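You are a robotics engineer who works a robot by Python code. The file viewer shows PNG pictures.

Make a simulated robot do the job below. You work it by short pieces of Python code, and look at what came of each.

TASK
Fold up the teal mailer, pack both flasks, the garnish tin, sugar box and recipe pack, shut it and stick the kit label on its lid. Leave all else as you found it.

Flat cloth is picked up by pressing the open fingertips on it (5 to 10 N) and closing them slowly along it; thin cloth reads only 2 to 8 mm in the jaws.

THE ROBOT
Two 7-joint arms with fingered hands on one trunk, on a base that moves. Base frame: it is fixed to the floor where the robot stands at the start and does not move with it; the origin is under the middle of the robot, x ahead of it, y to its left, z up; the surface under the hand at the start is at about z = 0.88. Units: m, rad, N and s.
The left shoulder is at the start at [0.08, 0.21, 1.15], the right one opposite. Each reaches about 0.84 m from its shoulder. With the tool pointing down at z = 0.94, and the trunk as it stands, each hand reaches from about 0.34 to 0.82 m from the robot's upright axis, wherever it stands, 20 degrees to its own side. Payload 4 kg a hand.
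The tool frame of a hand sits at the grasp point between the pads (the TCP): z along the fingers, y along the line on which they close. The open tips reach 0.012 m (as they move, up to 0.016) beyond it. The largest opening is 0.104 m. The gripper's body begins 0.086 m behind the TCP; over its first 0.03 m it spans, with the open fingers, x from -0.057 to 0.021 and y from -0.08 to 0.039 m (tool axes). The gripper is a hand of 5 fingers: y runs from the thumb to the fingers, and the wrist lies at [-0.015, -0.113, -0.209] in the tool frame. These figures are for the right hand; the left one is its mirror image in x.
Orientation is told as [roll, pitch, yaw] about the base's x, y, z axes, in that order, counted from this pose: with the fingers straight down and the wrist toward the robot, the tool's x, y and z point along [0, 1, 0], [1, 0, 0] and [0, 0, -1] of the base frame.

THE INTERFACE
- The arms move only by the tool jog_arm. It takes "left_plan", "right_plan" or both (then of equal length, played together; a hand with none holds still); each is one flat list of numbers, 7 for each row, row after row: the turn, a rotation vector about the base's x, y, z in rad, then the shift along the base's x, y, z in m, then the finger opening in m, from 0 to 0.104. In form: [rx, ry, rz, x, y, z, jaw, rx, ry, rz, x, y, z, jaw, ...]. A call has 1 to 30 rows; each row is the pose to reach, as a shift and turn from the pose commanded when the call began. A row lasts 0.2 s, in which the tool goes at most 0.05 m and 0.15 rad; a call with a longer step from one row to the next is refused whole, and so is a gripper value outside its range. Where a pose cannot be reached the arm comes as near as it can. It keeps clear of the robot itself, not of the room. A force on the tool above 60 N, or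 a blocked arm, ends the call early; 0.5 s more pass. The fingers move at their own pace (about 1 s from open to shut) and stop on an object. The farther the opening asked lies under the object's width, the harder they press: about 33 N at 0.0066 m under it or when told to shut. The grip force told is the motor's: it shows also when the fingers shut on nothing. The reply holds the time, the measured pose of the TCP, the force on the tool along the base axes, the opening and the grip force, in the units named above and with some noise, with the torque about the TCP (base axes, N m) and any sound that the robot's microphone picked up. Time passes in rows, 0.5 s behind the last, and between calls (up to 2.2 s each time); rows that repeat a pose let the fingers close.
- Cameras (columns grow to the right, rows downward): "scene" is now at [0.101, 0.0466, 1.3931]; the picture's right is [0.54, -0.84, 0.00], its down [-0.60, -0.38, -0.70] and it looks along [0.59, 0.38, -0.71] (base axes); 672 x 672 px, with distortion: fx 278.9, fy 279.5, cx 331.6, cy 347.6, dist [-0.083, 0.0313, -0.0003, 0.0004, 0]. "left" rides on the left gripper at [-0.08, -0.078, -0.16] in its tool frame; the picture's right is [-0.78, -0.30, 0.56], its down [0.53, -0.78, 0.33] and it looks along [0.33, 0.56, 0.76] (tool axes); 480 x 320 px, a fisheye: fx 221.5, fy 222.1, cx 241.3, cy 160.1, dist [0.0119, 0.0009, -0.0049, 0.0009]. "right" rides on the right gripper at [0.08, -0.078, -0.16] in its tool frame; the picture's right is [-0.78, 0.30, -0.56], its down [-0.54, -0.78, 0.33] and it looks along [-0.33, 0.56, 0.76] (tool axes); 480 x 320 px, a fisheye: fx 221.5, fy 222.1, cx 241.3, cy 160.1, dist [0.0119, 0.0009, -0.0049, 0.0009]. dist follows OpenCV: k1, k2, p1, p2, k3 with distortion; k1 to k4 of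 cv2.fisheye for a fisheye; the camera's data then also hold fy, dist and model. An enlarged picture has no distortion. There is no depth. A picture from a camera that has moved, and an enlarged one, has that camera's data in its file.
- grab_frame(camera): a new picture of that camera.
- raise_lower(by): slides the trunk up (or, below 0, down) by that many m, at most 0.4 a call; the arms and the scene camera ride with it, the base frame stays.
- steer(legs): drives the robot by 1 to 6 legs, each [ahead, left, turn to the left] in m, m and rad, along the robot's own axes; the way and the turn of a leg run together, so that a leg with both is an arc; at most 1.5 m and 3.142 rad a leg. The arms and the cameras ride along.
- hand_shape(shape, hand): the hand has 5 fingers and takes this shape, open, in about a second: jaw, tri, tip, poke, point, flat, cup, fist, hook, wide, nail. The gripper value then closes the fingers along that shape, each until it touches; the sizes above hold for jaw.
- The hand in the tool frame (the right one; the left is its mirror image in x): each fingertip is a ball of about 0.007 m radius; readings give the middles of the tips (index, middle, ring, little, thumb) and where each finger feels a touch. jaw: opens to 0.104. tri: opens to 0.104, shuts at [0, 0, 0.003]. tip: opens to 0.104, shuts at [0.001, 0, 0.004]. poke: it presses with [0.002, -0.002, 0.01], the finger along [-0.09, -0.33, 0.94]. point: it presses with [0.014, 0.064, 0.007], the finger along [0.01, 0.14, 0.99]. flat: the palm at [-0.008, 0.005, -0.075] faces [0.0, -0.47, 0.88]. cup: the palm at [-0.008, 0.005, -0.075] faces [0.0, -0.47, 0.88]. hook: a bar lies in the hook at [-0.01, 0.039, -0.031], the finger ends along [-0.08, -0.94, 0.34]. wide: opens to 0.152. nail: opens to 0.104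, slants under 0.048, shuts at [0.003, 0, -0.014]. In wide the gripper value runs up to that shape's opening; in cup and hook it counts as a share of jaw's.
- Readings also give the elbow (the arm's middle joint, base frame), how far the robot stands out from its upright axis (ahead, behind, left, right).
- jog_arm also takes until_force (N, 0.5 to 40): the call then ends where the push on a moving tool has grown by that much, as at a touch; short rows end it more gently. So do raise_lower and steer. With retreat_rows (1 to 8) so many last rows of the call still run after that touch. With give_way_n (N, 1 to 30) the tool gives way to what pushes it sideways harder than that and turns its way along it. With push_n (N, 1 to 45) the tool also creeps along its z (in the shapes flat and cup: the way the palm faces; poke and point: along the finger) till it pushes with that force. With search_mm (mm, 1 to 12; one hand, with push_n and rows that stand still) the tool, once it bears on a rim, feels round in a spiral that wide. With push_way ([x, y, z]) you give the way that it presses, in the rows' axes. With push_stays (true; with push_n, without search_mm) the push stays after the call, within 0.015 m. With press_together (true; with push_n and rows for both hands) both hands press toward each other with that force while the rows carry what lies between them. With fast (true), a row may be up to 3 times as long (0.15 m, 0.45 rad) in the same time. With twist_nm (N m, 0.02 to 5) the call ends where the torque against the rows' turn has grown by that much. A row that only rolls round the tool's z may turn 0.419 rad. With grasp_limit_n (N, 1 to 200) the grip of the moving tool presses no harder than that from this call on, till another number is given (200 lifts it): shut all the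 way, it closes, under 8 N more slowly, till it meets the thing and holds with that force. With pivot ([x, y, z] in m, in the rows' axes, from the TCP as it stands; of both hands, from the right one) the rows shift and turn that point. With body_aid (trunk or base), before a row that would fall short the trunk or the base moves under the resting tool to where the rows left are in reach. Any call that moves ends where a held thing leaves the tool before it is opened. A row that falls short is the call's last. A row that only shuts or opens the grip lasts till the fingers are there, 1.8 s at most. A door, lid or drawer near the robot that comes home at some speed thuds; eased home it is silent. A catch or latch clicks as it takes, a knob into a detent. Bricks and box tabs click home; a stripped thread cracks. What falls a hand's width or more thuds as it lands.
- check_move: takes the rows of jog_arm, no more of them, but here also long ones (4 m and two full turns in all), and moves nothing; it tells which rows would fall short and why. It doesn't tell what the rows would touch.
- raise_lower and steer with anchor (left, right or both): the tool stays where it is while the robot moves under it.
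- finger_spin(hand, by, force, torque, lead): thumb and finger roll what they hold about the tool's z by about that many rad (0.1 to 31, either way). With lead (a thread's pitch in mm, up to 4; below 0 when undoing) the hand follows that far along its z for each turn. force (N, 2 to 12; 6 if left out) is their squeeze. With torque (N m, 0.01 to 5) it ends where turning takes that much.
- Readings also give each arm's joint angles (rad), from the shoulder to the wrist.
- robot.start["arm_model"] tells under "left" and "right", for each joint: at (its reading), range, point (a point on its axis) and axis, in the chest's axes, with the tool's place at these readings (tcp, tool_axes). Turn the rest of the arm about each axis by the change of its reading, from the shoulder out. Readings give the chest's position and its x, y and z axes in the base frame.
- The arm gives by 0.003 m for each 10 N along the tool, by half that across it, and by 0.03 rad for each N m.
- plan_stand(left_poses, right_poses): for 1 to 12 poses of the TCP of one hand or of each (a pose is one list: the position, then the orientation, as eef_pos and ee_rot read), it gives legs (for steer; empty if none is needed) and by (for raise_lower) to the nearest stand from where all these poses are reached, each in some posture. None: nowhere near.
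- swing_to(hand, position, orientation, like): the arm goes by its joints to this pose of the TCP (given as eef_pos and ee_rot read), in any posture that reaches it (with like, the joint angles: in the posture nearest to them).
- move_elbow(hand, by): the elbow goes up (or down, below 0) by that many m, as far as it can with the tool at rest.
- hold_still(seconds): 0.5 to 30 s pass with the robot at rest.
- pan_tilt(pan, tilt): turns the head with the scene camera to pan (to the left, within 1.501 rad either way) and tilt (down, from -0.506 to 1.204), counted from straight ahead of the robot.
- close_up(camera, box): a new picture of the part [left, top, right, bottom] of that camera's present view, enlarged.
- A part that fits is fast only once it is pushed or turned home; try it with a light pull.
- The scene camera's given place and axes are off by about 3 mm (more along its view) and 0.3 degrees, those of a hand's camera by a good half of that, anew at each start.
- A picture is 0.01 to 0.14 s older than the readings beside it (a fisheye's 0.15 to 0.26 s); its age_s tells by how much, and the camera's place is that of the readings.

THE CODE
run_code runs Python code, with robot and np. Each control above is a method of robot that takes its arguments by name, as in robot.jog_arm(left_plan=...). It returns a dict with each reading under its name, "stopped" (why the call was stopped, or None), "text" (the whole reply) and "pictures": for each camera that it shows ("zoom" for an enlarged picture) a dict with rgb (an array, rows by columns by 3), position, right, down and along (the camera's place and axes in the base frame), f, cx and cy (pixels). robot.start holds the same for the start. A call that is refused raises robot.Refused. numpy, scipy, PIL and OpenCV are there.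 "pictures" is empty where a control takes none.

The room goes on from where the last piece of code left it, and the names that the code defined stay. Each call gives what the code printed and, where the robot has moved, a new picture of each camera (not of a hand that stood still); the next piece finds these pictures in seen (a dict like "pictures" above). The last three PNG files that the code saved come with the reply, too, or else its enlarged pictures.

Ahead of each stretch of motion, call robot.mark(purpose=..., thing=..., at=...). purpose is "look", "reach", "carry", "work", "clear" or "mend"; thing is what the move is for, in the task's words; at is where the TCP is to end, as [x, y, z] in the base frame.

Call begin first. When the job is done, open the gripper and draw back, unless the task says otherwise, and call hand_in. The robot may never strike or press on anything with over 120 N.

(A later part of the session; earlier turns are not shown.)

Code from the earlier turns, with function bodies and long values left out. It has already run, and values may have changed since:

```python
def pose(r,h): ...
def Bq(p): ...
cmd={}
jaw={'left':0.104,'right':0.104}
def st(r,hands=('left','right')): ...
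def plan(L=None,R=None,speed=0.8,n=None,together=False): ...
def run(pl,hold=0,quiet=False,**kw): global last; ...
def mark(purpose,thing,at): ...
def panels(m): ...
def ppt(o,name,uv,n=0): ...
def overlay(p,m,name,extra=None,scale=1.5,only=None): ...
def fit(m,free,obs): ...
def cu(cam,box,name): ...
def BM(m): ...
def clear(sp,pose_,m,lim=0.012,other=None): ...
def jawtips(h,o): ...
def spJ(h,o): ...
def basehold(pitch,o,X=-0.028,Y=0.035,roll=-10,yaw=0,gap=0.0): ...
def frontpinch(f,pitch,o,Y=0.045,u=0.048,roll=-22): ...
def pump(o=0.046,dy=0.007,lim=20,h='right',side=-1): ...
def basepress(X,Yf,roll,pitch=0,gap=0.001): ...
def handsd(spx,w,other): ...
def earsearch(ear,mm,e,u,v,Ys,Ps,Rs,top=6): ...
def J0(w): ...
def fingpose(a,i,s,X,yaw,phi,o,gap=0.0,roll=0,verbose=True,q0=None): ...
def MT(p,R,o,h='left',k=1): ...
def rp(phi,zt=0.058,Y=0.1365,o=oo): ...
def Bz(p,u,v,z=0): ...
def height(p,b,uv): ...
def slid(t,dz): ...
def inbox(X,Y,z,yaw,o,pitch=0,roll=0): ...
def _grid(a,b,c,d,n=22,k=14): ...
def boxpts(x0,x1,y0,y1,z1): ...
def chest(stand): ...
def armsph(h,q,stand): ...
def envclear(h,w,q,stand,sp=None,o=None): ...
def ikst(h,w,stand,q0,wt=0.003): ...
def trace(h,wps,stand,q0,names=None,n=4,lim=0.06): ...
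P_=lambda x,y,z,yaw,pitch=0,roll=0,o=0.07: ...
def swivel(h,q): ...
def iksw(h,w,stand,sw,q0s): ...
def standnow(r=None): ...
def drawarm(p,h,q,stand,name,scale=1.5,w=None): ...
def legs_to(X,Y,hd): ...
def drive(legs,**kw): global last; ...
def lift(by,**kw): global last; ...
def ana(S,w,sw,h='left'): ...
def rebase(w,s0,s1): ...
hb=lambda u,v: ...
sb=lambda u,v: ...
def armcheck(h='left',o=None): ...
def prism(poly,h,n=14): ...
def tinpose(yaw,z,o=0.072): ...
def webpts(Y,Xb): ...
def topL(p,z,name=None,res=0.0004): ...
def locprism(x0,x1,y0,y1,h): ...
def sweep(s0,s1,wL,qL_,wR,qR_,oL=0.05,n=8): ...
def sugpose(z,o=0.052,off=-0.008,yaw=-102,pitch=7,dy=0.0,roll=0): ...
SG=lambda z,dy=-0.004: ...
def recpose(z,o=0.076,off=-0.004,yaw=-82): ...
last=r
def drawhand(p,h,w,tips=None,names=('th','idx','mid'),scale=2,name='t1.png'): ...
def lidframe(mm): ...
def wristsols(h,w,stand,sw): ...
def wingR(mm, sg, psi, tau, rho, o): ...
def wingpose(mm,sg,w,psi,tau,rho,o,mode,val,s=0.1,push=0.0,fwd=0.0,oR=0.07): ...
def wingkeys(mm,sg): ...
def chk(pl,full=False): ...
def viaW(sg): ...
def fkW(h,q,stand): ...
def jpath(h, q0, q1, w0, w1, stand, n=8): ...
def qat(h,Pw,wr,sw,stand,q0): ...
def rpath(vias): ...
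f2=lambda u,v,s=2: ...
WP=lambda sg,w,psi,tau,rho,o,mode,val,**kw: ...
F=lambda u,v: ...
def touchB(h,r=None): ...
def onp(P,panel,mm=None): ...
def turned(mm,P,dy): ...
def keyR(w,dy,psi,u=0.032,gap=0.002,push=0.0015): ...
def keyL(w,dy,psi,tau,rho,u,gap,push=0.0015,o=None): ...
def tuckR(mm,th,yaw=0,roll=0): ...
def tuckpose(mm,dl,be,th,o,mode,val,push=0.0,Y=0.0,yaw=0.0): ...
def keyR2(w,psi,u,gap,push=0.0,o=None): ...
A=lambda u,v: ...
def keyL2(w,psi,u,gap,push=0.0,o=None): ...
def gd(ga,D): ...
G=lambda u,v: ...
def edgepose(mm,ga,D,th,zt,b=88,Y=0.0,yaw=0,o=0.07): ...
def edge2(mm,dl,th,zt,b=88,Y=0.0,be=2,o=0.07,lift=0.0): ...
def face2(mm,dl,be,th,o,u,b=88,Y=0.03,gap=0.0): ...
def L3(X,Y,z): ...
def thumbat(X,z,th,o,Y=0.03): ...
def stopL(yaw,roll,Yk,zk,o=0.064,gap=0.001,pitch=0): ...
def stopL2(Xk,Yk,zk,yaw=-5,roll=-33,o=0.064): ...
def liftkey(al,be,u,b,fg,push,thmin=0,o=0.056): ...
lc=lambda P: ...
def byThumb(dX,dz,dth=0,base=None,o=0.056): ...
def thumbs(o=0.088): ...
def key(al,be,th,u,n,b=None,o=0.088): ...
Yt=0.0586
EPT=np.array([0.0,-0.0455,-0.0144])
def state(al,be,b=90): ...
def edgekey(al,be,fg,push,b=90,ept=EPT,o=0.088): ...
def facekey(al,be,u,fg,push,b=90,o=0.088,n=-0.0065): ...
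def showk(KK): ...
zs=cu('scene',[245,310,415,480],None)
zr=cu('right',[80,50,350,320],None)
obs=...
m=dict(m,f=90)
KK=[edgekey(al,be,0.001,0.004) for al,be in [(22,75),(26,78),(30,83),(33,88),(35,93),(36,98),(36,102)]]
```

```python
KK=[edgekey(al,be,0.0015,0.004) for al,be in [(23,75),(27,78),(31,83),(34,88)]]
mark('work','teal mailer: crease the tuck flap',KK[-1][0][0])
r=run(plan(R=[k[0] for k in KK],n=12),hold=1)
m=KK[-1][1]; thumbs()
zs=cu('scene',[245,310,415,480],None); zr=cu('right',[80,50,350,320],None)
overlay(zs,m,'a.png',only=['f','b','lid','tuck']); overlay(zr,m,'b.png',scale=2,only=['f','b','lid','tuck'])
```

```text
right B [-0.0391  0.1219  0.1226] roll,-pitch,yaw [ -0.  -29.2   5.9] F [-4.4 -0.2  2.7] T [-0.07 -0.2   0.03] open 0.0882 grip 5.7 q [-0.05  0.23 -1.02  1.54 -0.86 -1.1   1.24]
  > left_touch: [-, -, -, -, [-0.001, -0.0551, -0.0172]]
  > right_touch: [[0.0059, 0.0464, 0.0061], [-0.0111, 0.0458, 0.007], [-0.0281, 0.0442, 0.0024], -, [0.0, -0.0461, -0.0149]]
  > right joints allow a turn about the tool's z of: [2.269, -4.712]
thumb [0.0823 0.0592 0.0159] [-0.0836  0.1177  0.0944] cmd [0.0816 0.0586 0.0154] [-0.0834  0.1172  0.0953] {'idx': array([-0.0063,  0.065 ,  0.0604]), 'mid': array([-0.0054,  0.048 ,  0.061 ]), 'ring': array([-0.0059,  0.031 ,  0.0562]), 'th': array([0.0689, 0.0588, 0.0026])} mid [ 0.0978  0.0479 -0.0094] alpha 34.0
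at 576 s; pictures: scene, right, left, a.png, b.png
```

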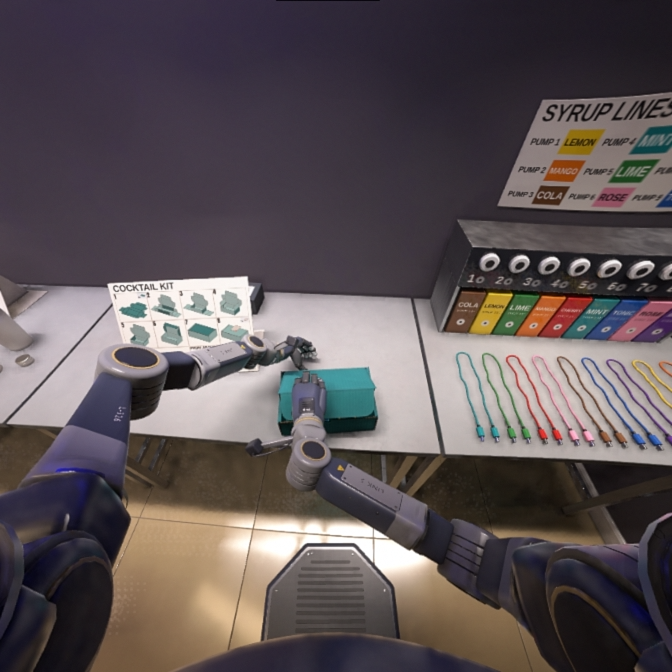

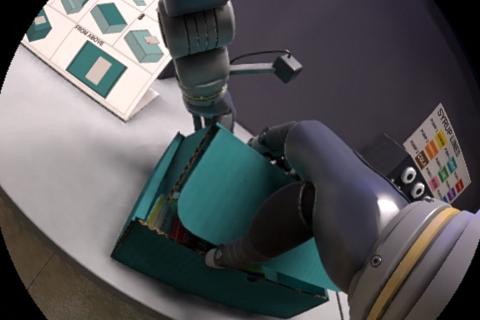

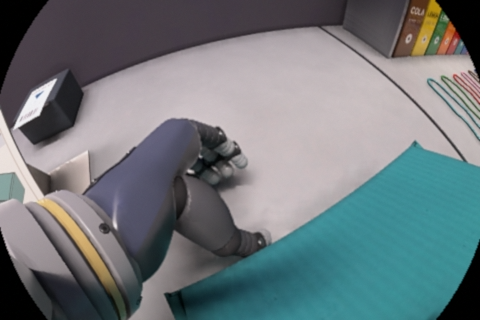

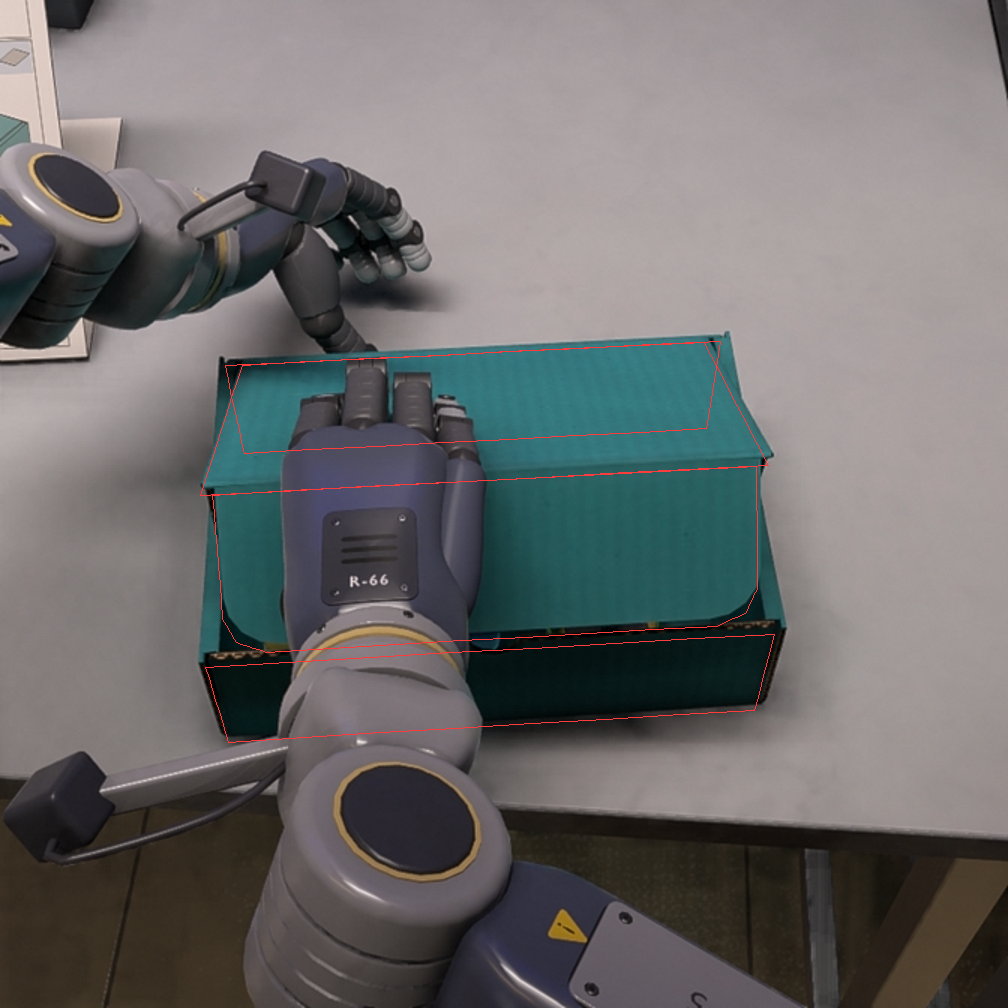

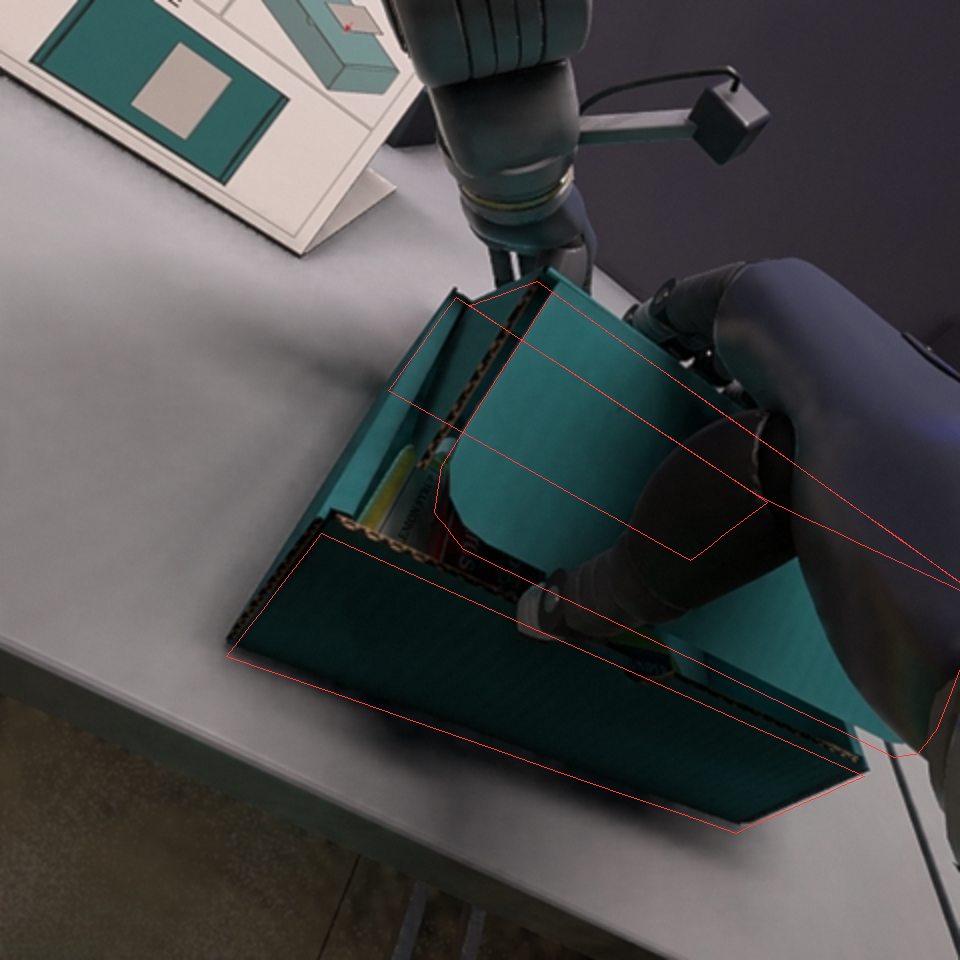

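```python
zs=cu('scene',[245,310,415,480],None); zr=cu('right',[80,50,350,320],None)
obs=[(zs,'lid',1,F(203,486)),(zs,'lid',2,F(772,456)),(zs,'f',1,F(777,625)),(zs,'f',2,F(206,656)),(zs,'b',1,F(224,360)),(zs,'b',2,F(725,335)),(zr,'f',3,G(232,642)),(zr,'f',2,G(330,515)),(zr,'tuck',0,G(556,284)),(zr,'lid',1,G(545,270)),(zr,'tuck',3,G(482,536)),(zs,'tuck',4,F(720,624))]
m=fit(m,['x','y','yaw','f','b','lid','tuck'],obs)
thumbs()
KK=[edgekey(al,be,0.0015,0.004) for al,be in [(36,93),(37,98),(37,103),(37,108),(36,112)]]
showk(KK)
```

```text
{'x': 0.0113, 'y': 0.0669, 'yaw': 5.3615, 'f': 90.9289, 'b': 90.4336, 'lid': 54.7928, 'tuck': 82.0435} res [-0.7 -2.2 -2.  -0.5 -2.  -0.   0.7 -0.8  2.6 -0.3 -1.8  1.5  1.7  1.   0.7  1.7  1.3 -1.2 -0.4  0.6 -2.2  2.1  0.3 -0.3]
thumb [0.0844 0.0595 0.0231] [-0.0836  0.1177  0.0944] cmd [0.0837 0.0589 0.0226] [-0.0834  0.1172  0.0953] {'idx': array([-0.0087,  0.0658,  0.0569]), 'mid': array([-0.008 ,  0.0488,  0.0577]), 'ring': array([-0.008 ,  0.0318,  0.0529]), 'th': array([0.0727, 0.0591, 0.0083])} mid [ 0.1008  0.0487 -0.0061] alpha 34.8
al 36 be 93 th 26.5 [-0.0284  0.122   0.1227] thumb [-0.0738  0.1178  0.0976] s 0.090 K [0.0967 0.0235] f:thT 10 lid:midT -1 tuck:th -9
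al 37 be 98 th 25.0 [-0.0223  0.1226  0.1212] thumb [-0.0684  0.1183  0.0972] s 0.083 K [0.1008 0.0164] f:thT 10 lid:midT -1 tuck:th -9
al 37 be 103 th 24.0 [-0.0167  0.1231  0.1176] thumb [-0.0631  0.1188  0.0945] s 0.076 K [0.1018 0.0075] f:thT 10 lid:midT -1 tuck:th -9
al 37 be 108 th 22.5 [-0.0109  0.1237  0.1141] thumb [-0.0579  0.1193  0.0922] s 0.068 K [ 0.1021 -0.0014] lid:midT -1 tuck:th -9
al 36 be 112 th 22.0 [-0.0065  0.1241  0.1097] thumb [-0.0537  0.1197  0.0882] s 0.061 K [ 0.0991 -0.0092] lid:midT -1 tuck:th -9
at 576 s; pictures: 830_zoom.png, 831_zoom.png
```

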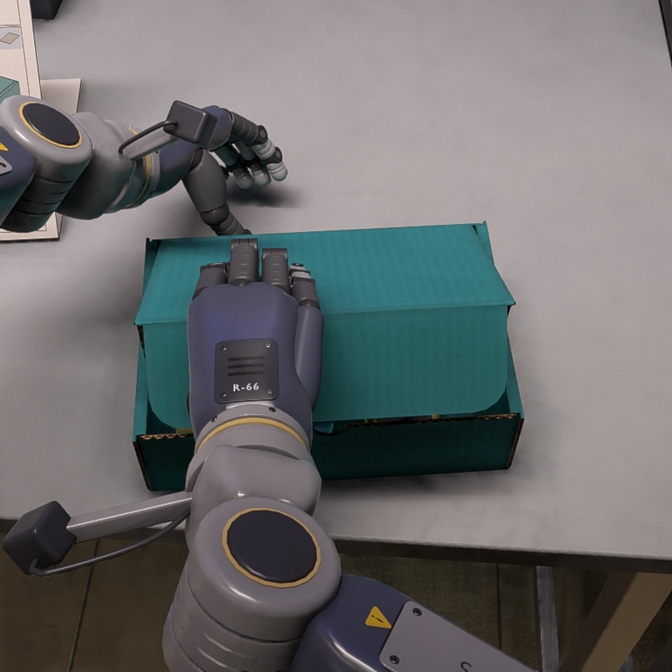

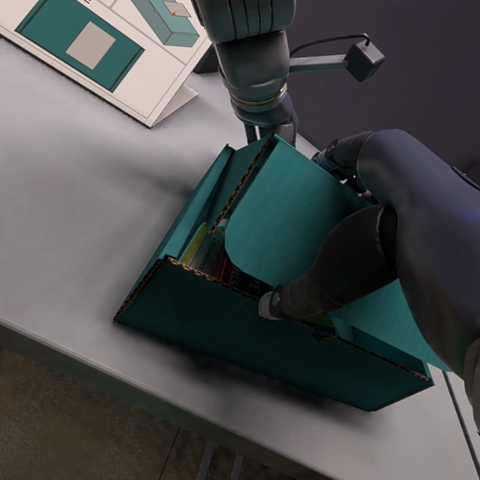

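```python
KK=[edgekey(al,be,0.002,0.003) for al,be in [(35.5,91),(36.5,97),(36.5,104)]]
mark('work','teal mailer: crease the tuck flap',KK[-1][0][0])
r=run(plan(R=[k[0] for k in KK],n=10),hold=1)
m=KK[-1][1]; thumbs(); st(last,('left',))
zs=cu('scene',[245,310,415,480],None); zr=cu('right',[80,50,350,320],None)
overlay(zs,m,'a.png',only=['f','b','lid','tuck']); overlay(zr,m,'b.png',scale=2,only=['f','b','lid','tuck'])
```

```text
right B [-0.0174  0.1233  0.1171] roll,-pitch,yaw [  0.1 -25.4   5.4] F [-3.  -0.3  2.4] T [-0.02 -0.18 -0.02] open 0.0881 grip 4.1 q [-0.08  0.32 -0.98  1.48 -0.71 -1.12  1.19]
  > left_touch: [-, -, -, -, [-0.0014, -0.0539, -0.0181]]
  > right_touch: [[0.0057, 0.0445, 0.007], [-0.0112, 0.0443, 0.0073], -, -, [0.0018, -0.0428, -0.0132]]
  > right joints allow a turn about the tool's z of: [2.269, -4.363]
thumb [0.0858 0.0594 0.013 ] [-0.0608  0.1198  0.0917] cmd [0.0858 0.0586 0.0107] [-0.0629  0.1188  0.0926] {'idx': array([0.0174, 0.0646, 0.0785]), 'mid': array([0.0177, 0.0477, 0.0786]), 'th': array([0.0686, 0.0606, 0.005 ])} mid [ 0.0781  0.0487 -0.0078] alpha 36.5
left B [0.1401 0.1238 0.0436] roll,-pitch,yaw [-32.9   0.3  -5.3] F [3.1 1.3 0.4] T [-0.04  0.08 -0.07] open 0.0608 grip 0.2 q [ 0.29  1.18 -2.14  0.62 -0.21  0.31  2.58]
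  > left_touch: [-, -, -, -, [-0.0014, -0.0539, -0.0181]]
  > right_touch: [[0.0057, 0.0445, 0.007], [-0.0112, 0.0443, 0.0073], -, -, [0.0018, -0.0428, -0.0132]]
  > right joints allow a turn about the tool's z of: [2.269, -4.363]
at 578 s; pictures: scene, right, left, a.png, b.png
```

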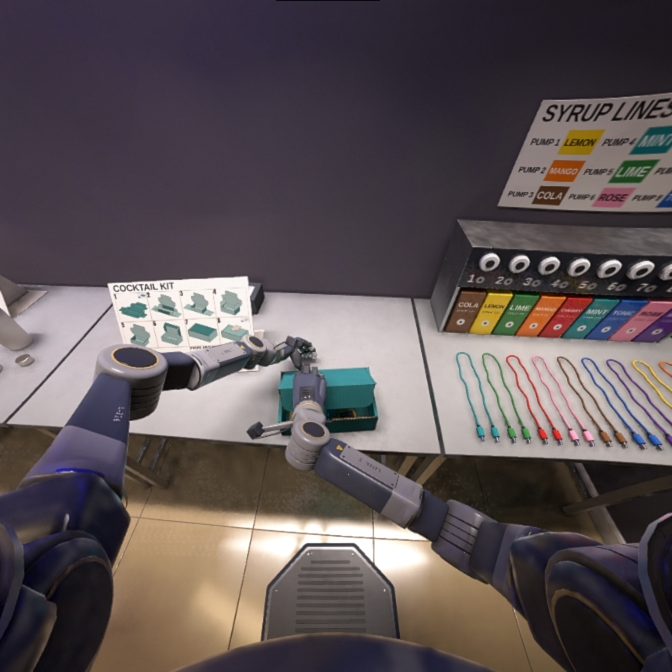

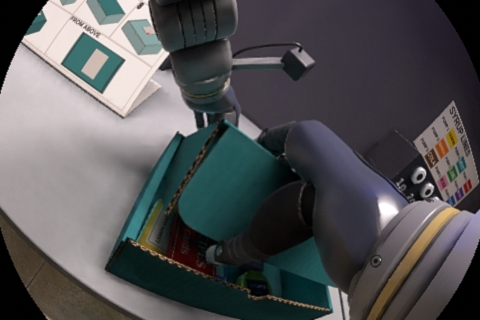

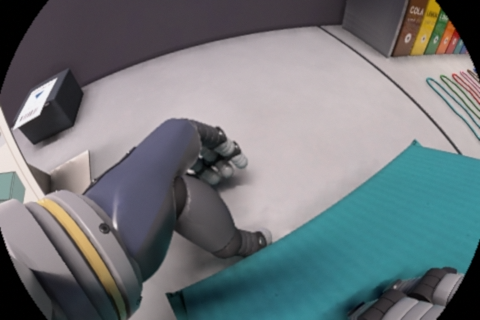

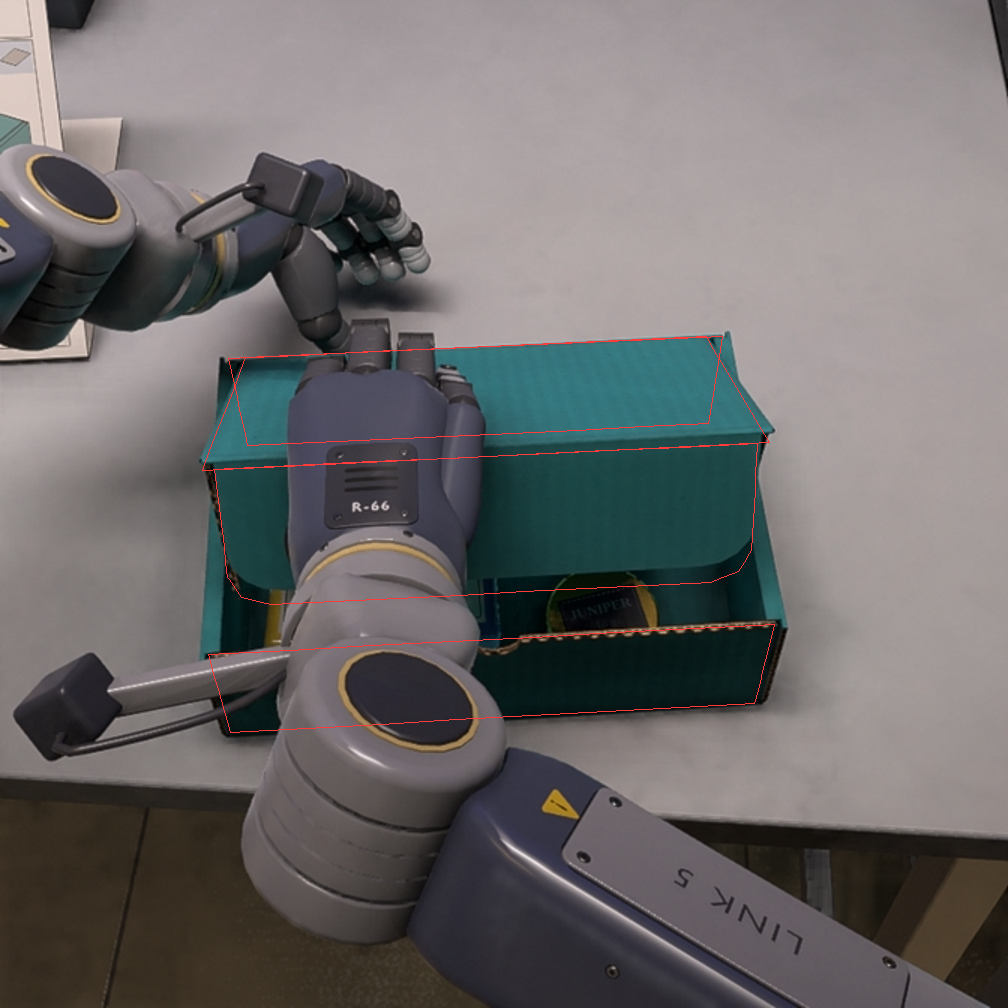

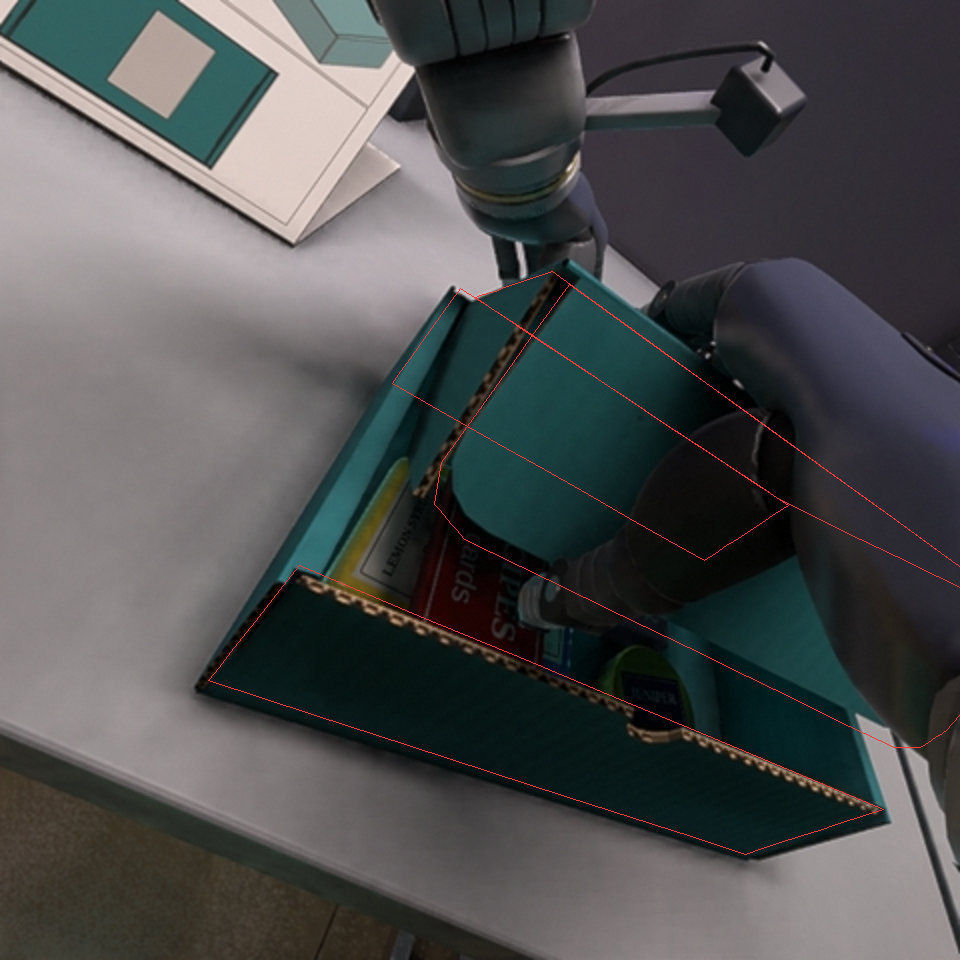

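```python
zs=cu('scene',[245,310,415,480],None); zr=cu('right',[80,50,350,320],None)
obs=[(zs,'lid',1,F(204,461)),(zs,'lid',2,F(773,431)),(zs,'f',1,F(777,623)),(zs,'f',2,F(206,655)),(zs,'b',1,F(224,360)),(zs,'b',2,F(725,334)),(zr,'f',3,G(203,687)),(zr,'f',2,G(298,573)),(zr,'tuck',0,G(577,277)),(zr,'lid',1,G(566,263)),(zr,'tuck',3,G(484,528)),(zs,'tuck',4,F(713,566))]
m=fit(m,['x','y','yaw','f','b','lid','tuck'],obs)
thumbs()
KK=[edgekey(al,be,0.001,0.0) for al,be in [(36,98),(35,90),(32,82),(28,73),(25,64),(23,55),(22,45),(21,35)]]
showk(KK)
print(chk(plan(R=[k[0] for k in KK])))
```

```text
{'x': 0.0101, 'y': 0.0664, 'yaw': 5.9099, 'f': 91.6186, 'b': 89.1272, 'lid': 52.8316, 'tuck': 107.2034} res [-0.4  1.  -1.2 -0.1 -0.  -0.3  3.   1.6  2.7  0.2 -2.1  0.2  2.4  1.4  1.4 -0.1  1.9 -1.7 -1.  -0.8 -3.9 -1.4 -0.5  1.4]
thumb [0.09   0.0604 0.0099] [-0.0608  0.1198  0.0917] cmd [0.0899 0.0596 0.0075] [-0.0629  0.1188  0.0926] {'idx': array([0.0235, 0.0648, 0.0774]), 'mid': array([0.0239, 0.0479, 0.0774]), 'th': array([0.0726, 0.0616, 0.0024])} mid [ 0.0778  0.0489 -0.0061] alpha 38.0
al 36 be 98 th 27.8 [-0.0289  0.1213  0.1206] thumb [-0.0737  0.1166  0.0945] s 0.089 K [0.0979 0.0159] f:thT 7 lid:midT -2 tuck:th -6
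al 35 be 90 th 29.5 [-0.0382  0.1203  0.1243] thumb [-0.0821  0.1158  0.0969] s 0.100 K [0.0925 0.0277] f:thT 10 lid:midT -2 tuck:th -6
al 32 be 82 th 31.8 [-0.048   0.1193  0.123 ] thumb [-0.0909  0.1149  0.0938] s 0.109 K [0.0815 0.0347] f:thT 12 lid:midT -2 tuck:th -5
al 28 be 73 th 33.5 [-0.0584  0.1182  0.1191] thumb [-0.1004  0.1139  0.0886] s 0.117 K [0.0675 0.0388] lid:midT -2 tuck:th -5
al 25 be 64 th 33.0 [-0.0669  0.1173  0.1168] thumb [-0.1091  0.113   0.0867] s 0.122 K [0.0556 0.0422] lid:midT -2 tuck:th -5
al 23 be 55 th 30.2 [-0.0736  0.1166  0.1166] thumb [-0.1172  0.1121  0.0885] s 0.126 K [0.0454 0.0456] lid:midT -2 tuck:th -5
al 22 be 45 th 25.2 [-0.079   0.1161  0.1198] thumb [-0.1249  0.1113  0.0957] s 0.129 K [0.0358 0.0502] lid:midT -2 tuck:th -5
al 21 be 35 th 19.8 [-0.0832  0.1157  0.1233] thumb [-0.1311  0.1107  0.1037] s 0.131 K [0.0259 0.053 ] lid:midT -2 tuck:th -5
every row is in reach
at 578 s; pictures: scene, 836_zoom.png, 837_zoom.png
```

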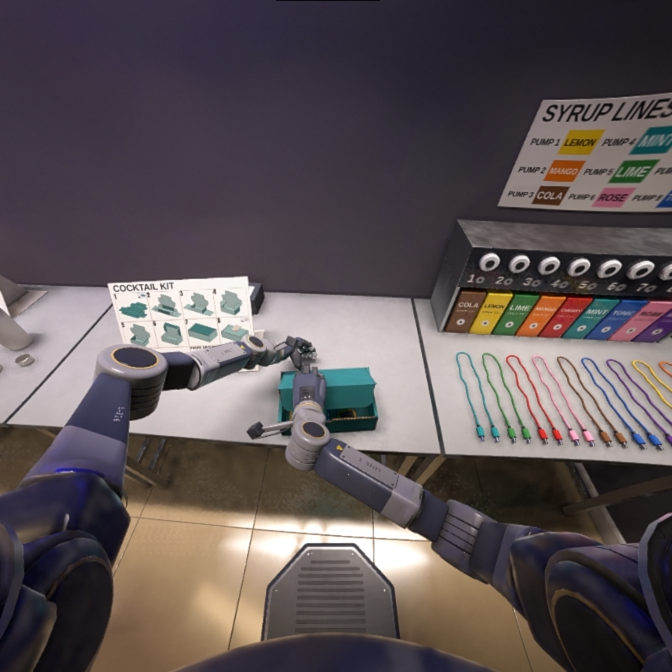

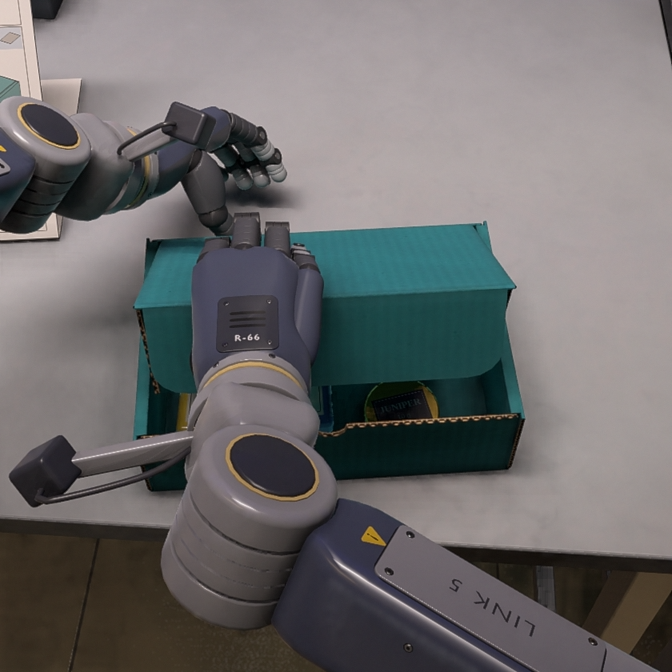

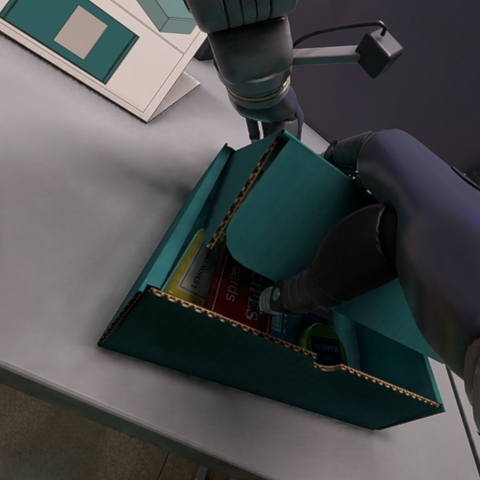

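```python
mark('work','teal mailer: ease the creased tuck flap back',KK[5][0][0])
r=run(plan(R=[k[0] for k in KK[:6]],n=14),hold=2)
m=KK[5][1]; thumbs(); st(last,('left',))
zs=cu('scene',[245,310,415,480],None); zr=cu('right',[80,50,350,320],None)
overlay(zs,m,'a.png',only=['f','b','lid','tuck']); overlay(zr,m,'b.png',scale=2,only=['f','b','lid','tuck'])
```

```text
right B [-0.0736  0.1165  0.1164] roll,-pitch,yaw [  0.1 -30.3   6.1] F [-0.2 -0.6  2. ] T [ 0.02 -0.14 -0.01] open 0.0876 grip 6.3 q [-0.03  0.09 -1.03  1.6  -1.   -1.08  1.25]
  > left_mean force: [-0.22, -0.11, -0.17]
  > right_mean force: [-0.1, -0.23, 0.84]
  > right_touch: [[0.0056, 0.0465, 0.0071], [-0.011, 0.0473, 0.0076], -, -, [-0.0006, -0.0452, -0.0138]]
  > right joints allow a turn about the tool's z of: [2.269, -5.061]
thumb [0.0771 0.058  0.0176] [-0.1158  0.1117  0.0879] cmd [0.078  0.0586 0.0163] [-0.1172  0.1121  0.0885] {'idx': array([-0.0202,  0.0641,  0.0245]), 'mid': array([-0.021 ,  0.0475,  0.025 ]), 'th': array([0.0708, 0.0577, 0.0008])} mid [ 0.1263  0.0477 -0.008 ] alpha 23.0
left B [0.1395 0.1229 0.0428] roll,-pitch,yaw [-32.9   0.1  -5.3] F [-0.1  0.2  0.1] T [ 0.02  0.   -0.03] open 0.0651 grip 0.1 q [ 0.29  1.18 -2.13  0.62 -0.21  0.31  2.58]
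  > left_mean force: [-0.22, -0.11, -0.17]
  > right_mean force: [-0.1, -0.23, 0.84]
  > right_touch: [[0.0056, 0.0465, 0.0071], [-0.011, 0.0473, 0.0076], -, -, [-0.0006, -0.0452, -0.0138]]
  > right joints allow a turn about the tool's z of: [2.269, -5.061]
at 582 s; pictures: scene, right, left, a.png, b.png
```

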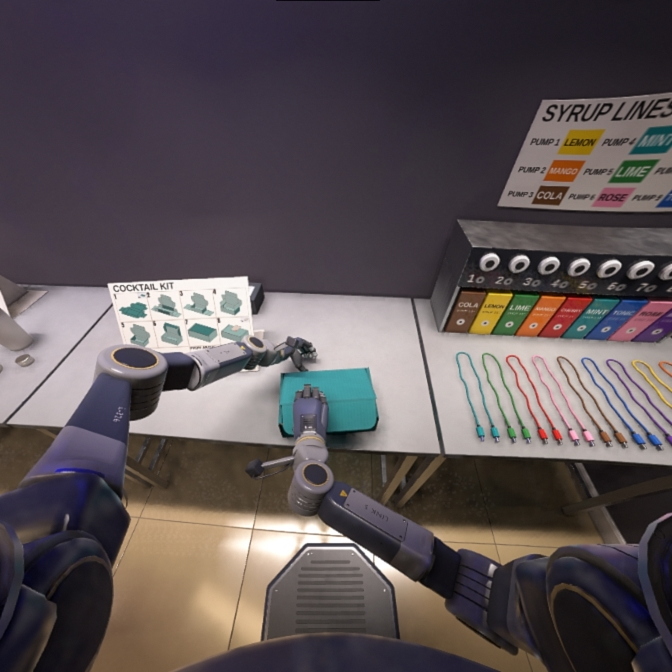

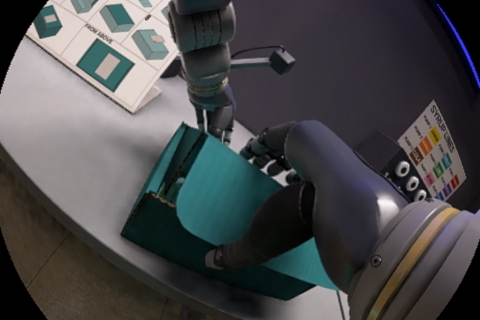

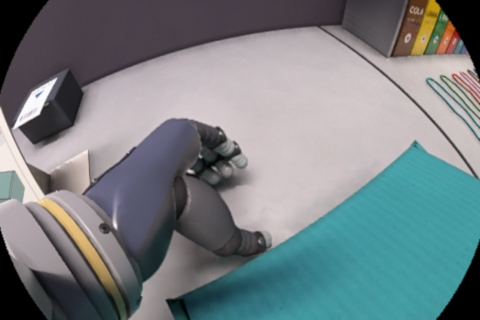

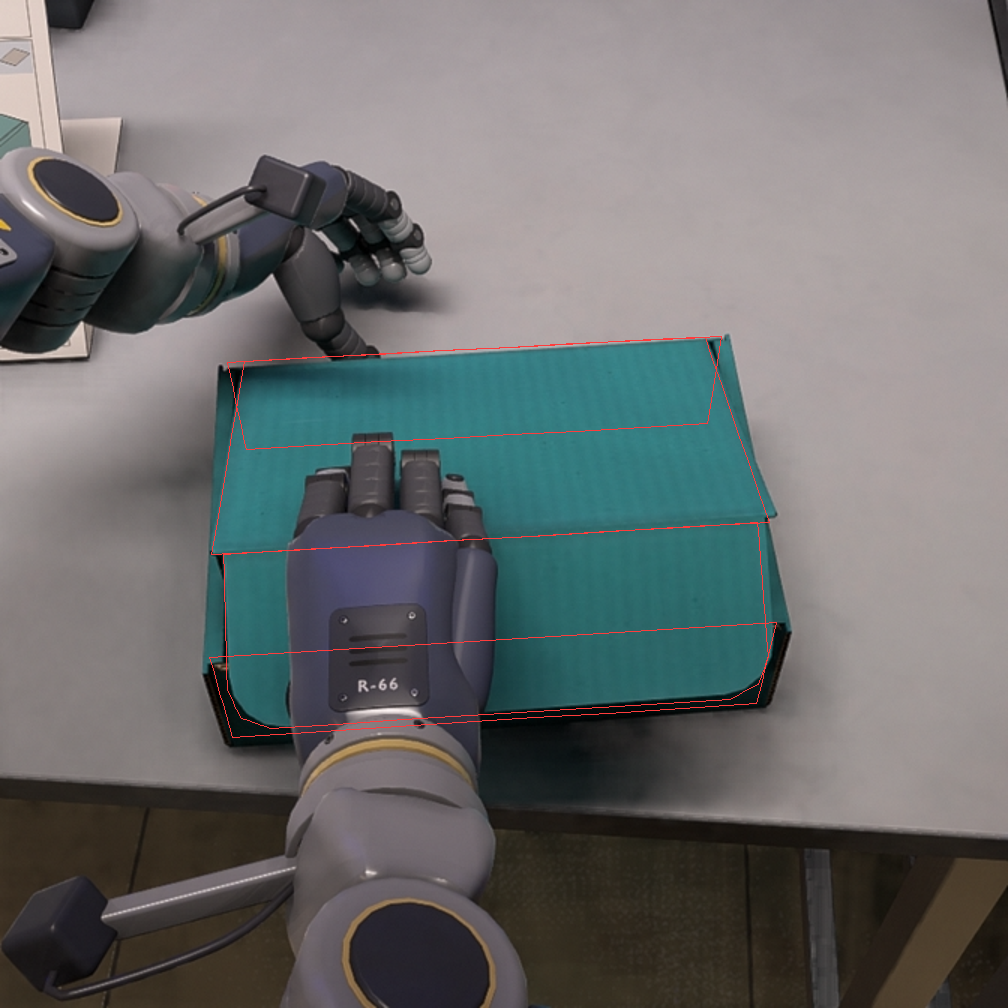

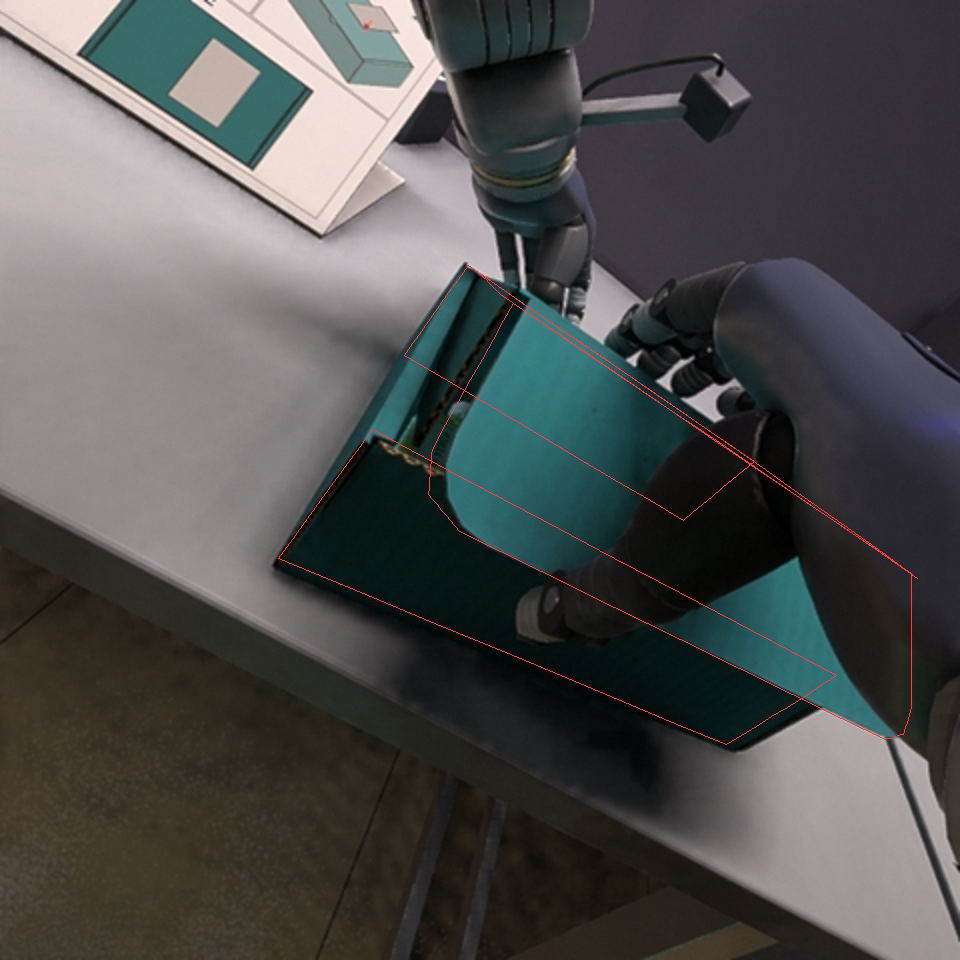

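```python
zs=cu('scene',[245,310,415,480],None); zr=cu('right',[80,50,350,320],None)
obs=[(zs,'lid',1,F(211,553)),(zs,'lid',2,F(775,516)),(zs,'f',1,F(782,625)),(zs,'f',2,F(210,665)),(zs,'b',1,F(224,368)),(zs,'b',2,F(725,337)),(zr,'f',3,G(277,567)),(zr,'f',2,G(373,437)),(zr,'tuck',0,G(527,301)),(zr,'lid',1,G(521,288)),(zr,'tuck',3,G(480,541)),(zs,'tuck',4,F(735,703))]
m=fit(m,['x','y','yaw','f','b','lid','tuck'],obs)
thumbs()
KK=[facekey(al,an,rad,0.0,0.0,n=0) for al,an,rad in [(23,66,0.082),(22,60,0.085),(21,50,0.086),(20,40,0.086),(20,30,0.085),(20,25,0.078),(20,23,0.065),(20,22,0.05)]]
def showb(KK,rest):
    for wp,mm,th in KK:
        T=Bq(wp[0]+jawtips('right',wp[2])@wp[1].T); m2=dict(mm,tuck=rest)
        print('al %.0f th %.1f'%(180-mm['lid']-mm['b'],th),Bq(wp[0]).round(4),'ball',onp(T[4],'tuck',m2).round(4),'s',[round(onp(T[i],'lid',mm)[0],3) for i in range(3)],clear(spJ('right',wp[2]),wp[:2],m2,other=(spJ('left',0.064),cmd['left'])))
showb(KK,40); print(); showb(KK,30)
```

```text
{'x': 0.0078, 'y': 0.0651, 'yaw': 6.4395, 'f': 91.6511, 'b': 91.4239, 'lid': 63.6287, 'tuck': 54.7529} res [ 1.7  1.8  0.   1.5 -0.8 -0.1  2.4 -0.2  2.3  2.1 -1.2  2.8  0.7  0.5  0.1  1.  -1.1 -0.9 -4.6  1.2 -1.4 -4.1  2.6 -3.8]
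thumb [0.0764 0.0601 0.0261] [-0.1158  0.1117  0.0879] cmd [0.0774 0.0608 0.0249] [-0.1172  0.1121  0.0885] {'idx': array([-0.0211,  0.0655,  0.0293]), 'mid': array([-0.0218,  0.0489,  0.0298]), 'th': array([0.0708, 0.0598, 0.0091])} mid [ 0.1222  0.0491 -0.0058] alpha 24.9
al 23 th 30.8 [-0.0791  0.1143  0.1162] ball [0.0737 0.0586 0.0359] s [np.float64(0.13), np.float64(0.129), np.float64(0.132)] lid:midT -3 tuck:th -7
al 22 th 30.8 [-0.0871  0.1134  0.1173] ball [0.0799 0.0586 0.0291] s [np.float64(0.137), np.float64(0.137), np.float64(0.139)] lid:midT -3 tuck:th -1
al 21 th 25.2 [-0.0938  0.1126  0.1211] ball [0.0847 0.0586 0.0149] s [np.float64(0.141), np.float64(0.141), np.float64(0.143)] lid:midT -3 tuck:th 4
al 20 th 18.2 [-0.0977  0.1122  0.125 ] ball [ 0.086   0.0586 -0.    ] s [np.float64(0.142), np.float64(0.142), np.float64(0.144)] lid:midT -3 tuck:th 6
al 20 th 9.8 [-0.0984  0.1121  0.1322] ball [ 0.0837  0.0586 -0.0148] s [np.float64(0.142), np.float64(0.141), np.float64(0.142)] lid:midT -3 tuck:thT 10
al 20 th 4.0 [-0.0916  0.1128  0.135 ] ball [ 0.0753  0.0586 -0.0202] s [np.float64(0.134), np.float64(0.134), np.float64(0.135)] lid:midT -3 tuck:thT 11
al 20 th -0.5 [-0.0786  0.1143  0.1343] ball [ 0.0622  0.0586 -0.019 ] s [np.float64(0.12), np.float64(0.12), np.float64(0.121)] lid:midT -3 tuck:thT 9
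al 20 th -4.5 [-0.0638  0.116   0.1324] ball [ 0.0476  0.0586 -0.0155] s [np.float64(0.105), np.float64(0.105), np.float64(0.105)] lid:midT -3 tuck:thT 5

al 23 th 30.8 [-0.0791  0.1143  0.1162] ball [0.0663 0.0586 0.0482] s [np.float64(0.13), np.float64(0.129), np.float64(0.132)] lid:midT -3 tuck:th -6
al 22 th 30.8 [-0.0871  0.1134  0.1173] ball [0.0736 0.0586 0.0425] s [np.float64(0.137), np.float64(0.137), np.float64(0.139)] lid:midT -3 tuck:th 0
al 21 th 25.2 [-0.0938  0.1126  0.1211] ball [0.0808 0.0586 0.0294] s [np.float64(0.141), np.float64(0.141), np.float64(0.143)] lid:midT -3 tuck:th 2
al 20 th 18.2 [-0.0977  0.1122  0.125 ] ball [0.0847 0.0586 0.0149] s [np.float64(0.142), np.float64(0.142), np.float64(0.144)] lid:midT -3 tuck:th 4
al 20 th 9.8 [-0.0984  0.1121  0.1322] ball [ 0.085   0.0586 -0.    ] s [np.float64(0.142), np.float64(0.141), np.float64(0.142)] lid:midT -3 tuck:th 5
al 20 th 4.0 [-0.0916  0.1128  0.135 ] ball [ 0.0777  0.0586 -0.0068] s [np.float64(0.134), np.float64(0.134), np.float64(0.135)] lid:midT -3 tuck:thT 1
al 20 th -0.5 [-0.0786  0.1143  0.1343] ball [ 0.0645  0.0586 -0.0079] s [np.float64(0.12), np.float64(0.12), np.float64(0.121)] lid:midT -3 tuck:thT -2
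al 20 th -4.5 [-0.0638  0.116   0.1324] ball [ 0.0495  0.0586 -0.007 ] s [np.float64(0.105), np.float64(0.105), np.float64(0.105)] lid:midT -3 tuck:thT -3
at 582 s; pictures: 844_zoom.png, 845_zoom.png
```

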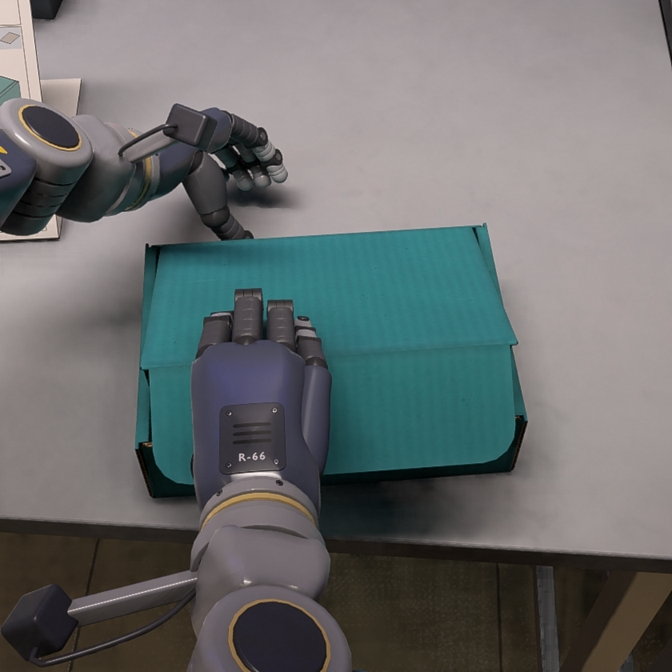

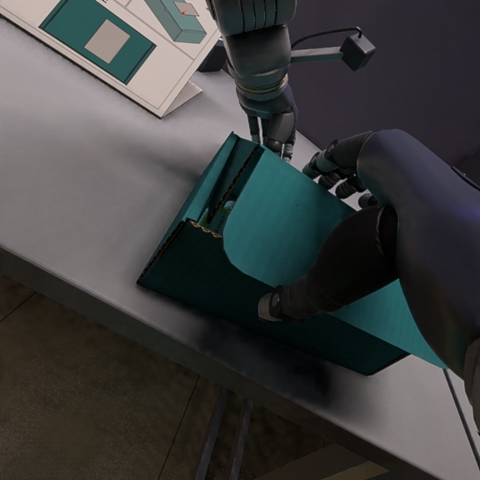

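```python
KK=[facekey(al,an,rad,-0.001,0.0,n=0) for al,an,rad in [(23.5,68,0.085),(22,59,0.088),(21,48,0.088),(20,38,0.088)]]
showb(KK,40)
mark('work','teal mailer: move the thumb onto the tuck flap',KK[-1][0][0])
r=run(plan(R=[k[0] for k in KK],n=10),hold=2)
m=dict(KK[-1][1],tuck=40); thumbs()
zs=cu('scene',[245,310,415,480],None); zr=cu('right',[80,50,350,320],None)
overlay(zs,m,'a.png',only=['f','b','lid','tuck']); overlay(zr,m,'b.png',scale=2,only=['f','b','lid','tuck'])
```

```text
al 24 th 33.0 [-0.0803  0.1141  0.1156] ball [0.0751 0.0586 0.0399] s [np.float64(0.132), np.float64(0.131), np.float64(0.134)] lid:midT -4 tuck:th -3
al 22 th 31.5 [-0.0908  0.1129  0.1172] ball [0.0832 0.0586 0.0286] s [np.float64(0.141), np.float64(0.141), np.float64(0.143)] lid:midT -4 tuck:th 3
al 21 th 24.0 [-0.0964  0.1123  0.1218] ball [0.0871 0.0586 0.0122] s [np.float64(0.143), np.float64(0.143), np.float64(0.145)] lid:midT -4 tuck:th 6
al 20 th 17.0 [-0.1002  0.1119  0.1261] ball [ 0.0879  0.0586 -0.0031] s [np.float64(0.144), np.float64(0.144), np.float64(0.146)] lid:midT -4 tuck:idx 7
right B [-0.0993  0.1121  0.1277] roll,-pitch,yaw [  0.2 -17.2   6.4] F [1.  0.6 0. ] T [0.   0.01 0.02] open 0.0896 grip 0.0 q [-0.02  0.17 -1.06  1.74 -0.65 -1.3   1.04]
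  > right joints allow a turn about the tool's z of: [2.618, -4.538]
  > stopped in row 11 (right hand): the held thing left the tool; the commanded pose is now the measured one
STOPPED stopped in row 11 (right hand): the held thing left the tool; the commanded pose is now the measured one
Traceback (most recent call last):
  File "code313", line 5, in <module>
    m=dict(KK[-1][1],tuck=40); thumbs()
                               ~~~~~~^^
  File "code295", line 6, in thumbs
    print('thumb',onp(T[4],'tuck').round(4),T[4].round(4),'cmd',onp(Tc[4],'tuck').round(4),Tc[4].round(4),{k:onp(v,'tuck').round(4) for k,v in touchB('right').items()},'mid',onp(T[1],'lid').round(4),'alpha %.1f'%(180-m['lid']-m['b']))
                                                                                                                                               ~~~~~~^^^^^^^^^
  File "code240", line 4, in touchB
    for nm,t in zip(['idx','mid','ring','lit','th'],r[h+'_touch']):
                                                    ~^^^^^^^^^^^^
KeyError: 'right_touch'
at 585 s; pictures: scene, right
```

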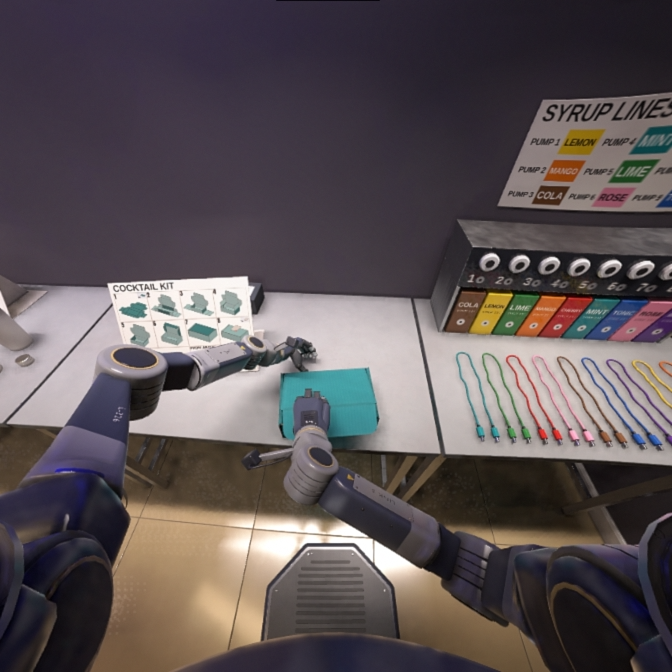

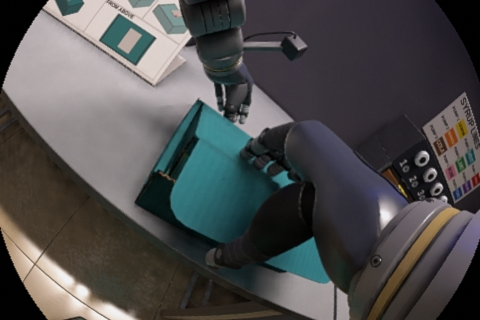

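```python
def touchB(h,r=None):
    r=r or last; p,R=pose(r,h); out={}
    for nm,t in zip(['idx','mid','ring','lit','th'],r.get(h+'_touch') or []):
        if isinstance(t,(list,tuple)) and len(t)==3: out[nm]=Bq(p+R@np.array(t,float))
    return out
thumbs(); print(last['right_fingertips'])
zs=cu('scene',[245,310,415,480],None); zr=cu('right',[80,50,350,320],None)
overlay(zs,m,'a.png',only=['f','b','lid','tuck']); overlay(zr,m,'b.png',scale=2,only=['f','b','lid','tuck'])
```

```text
thumb [ 0.0863  0.0588 -0.0033] [-0.1475  0.1068  0.1096] cmd [ 0.0865  0.0588 -0.004 ] [-0.148   0.1067  0.1102] {} mid [ 0.1437  0.0483 -0.0077] alpha 20.0
[[0.0059, 0.052, 0.0044], [-0.0104, 0.0507, 0.0045], [-0.0284, 0.0526, -0.0007], [-0.0423, 0.0496, -0.0149], [0.0, -0.0517, 0.0029]]
at 585 s; pictures: a.png, b.png
```

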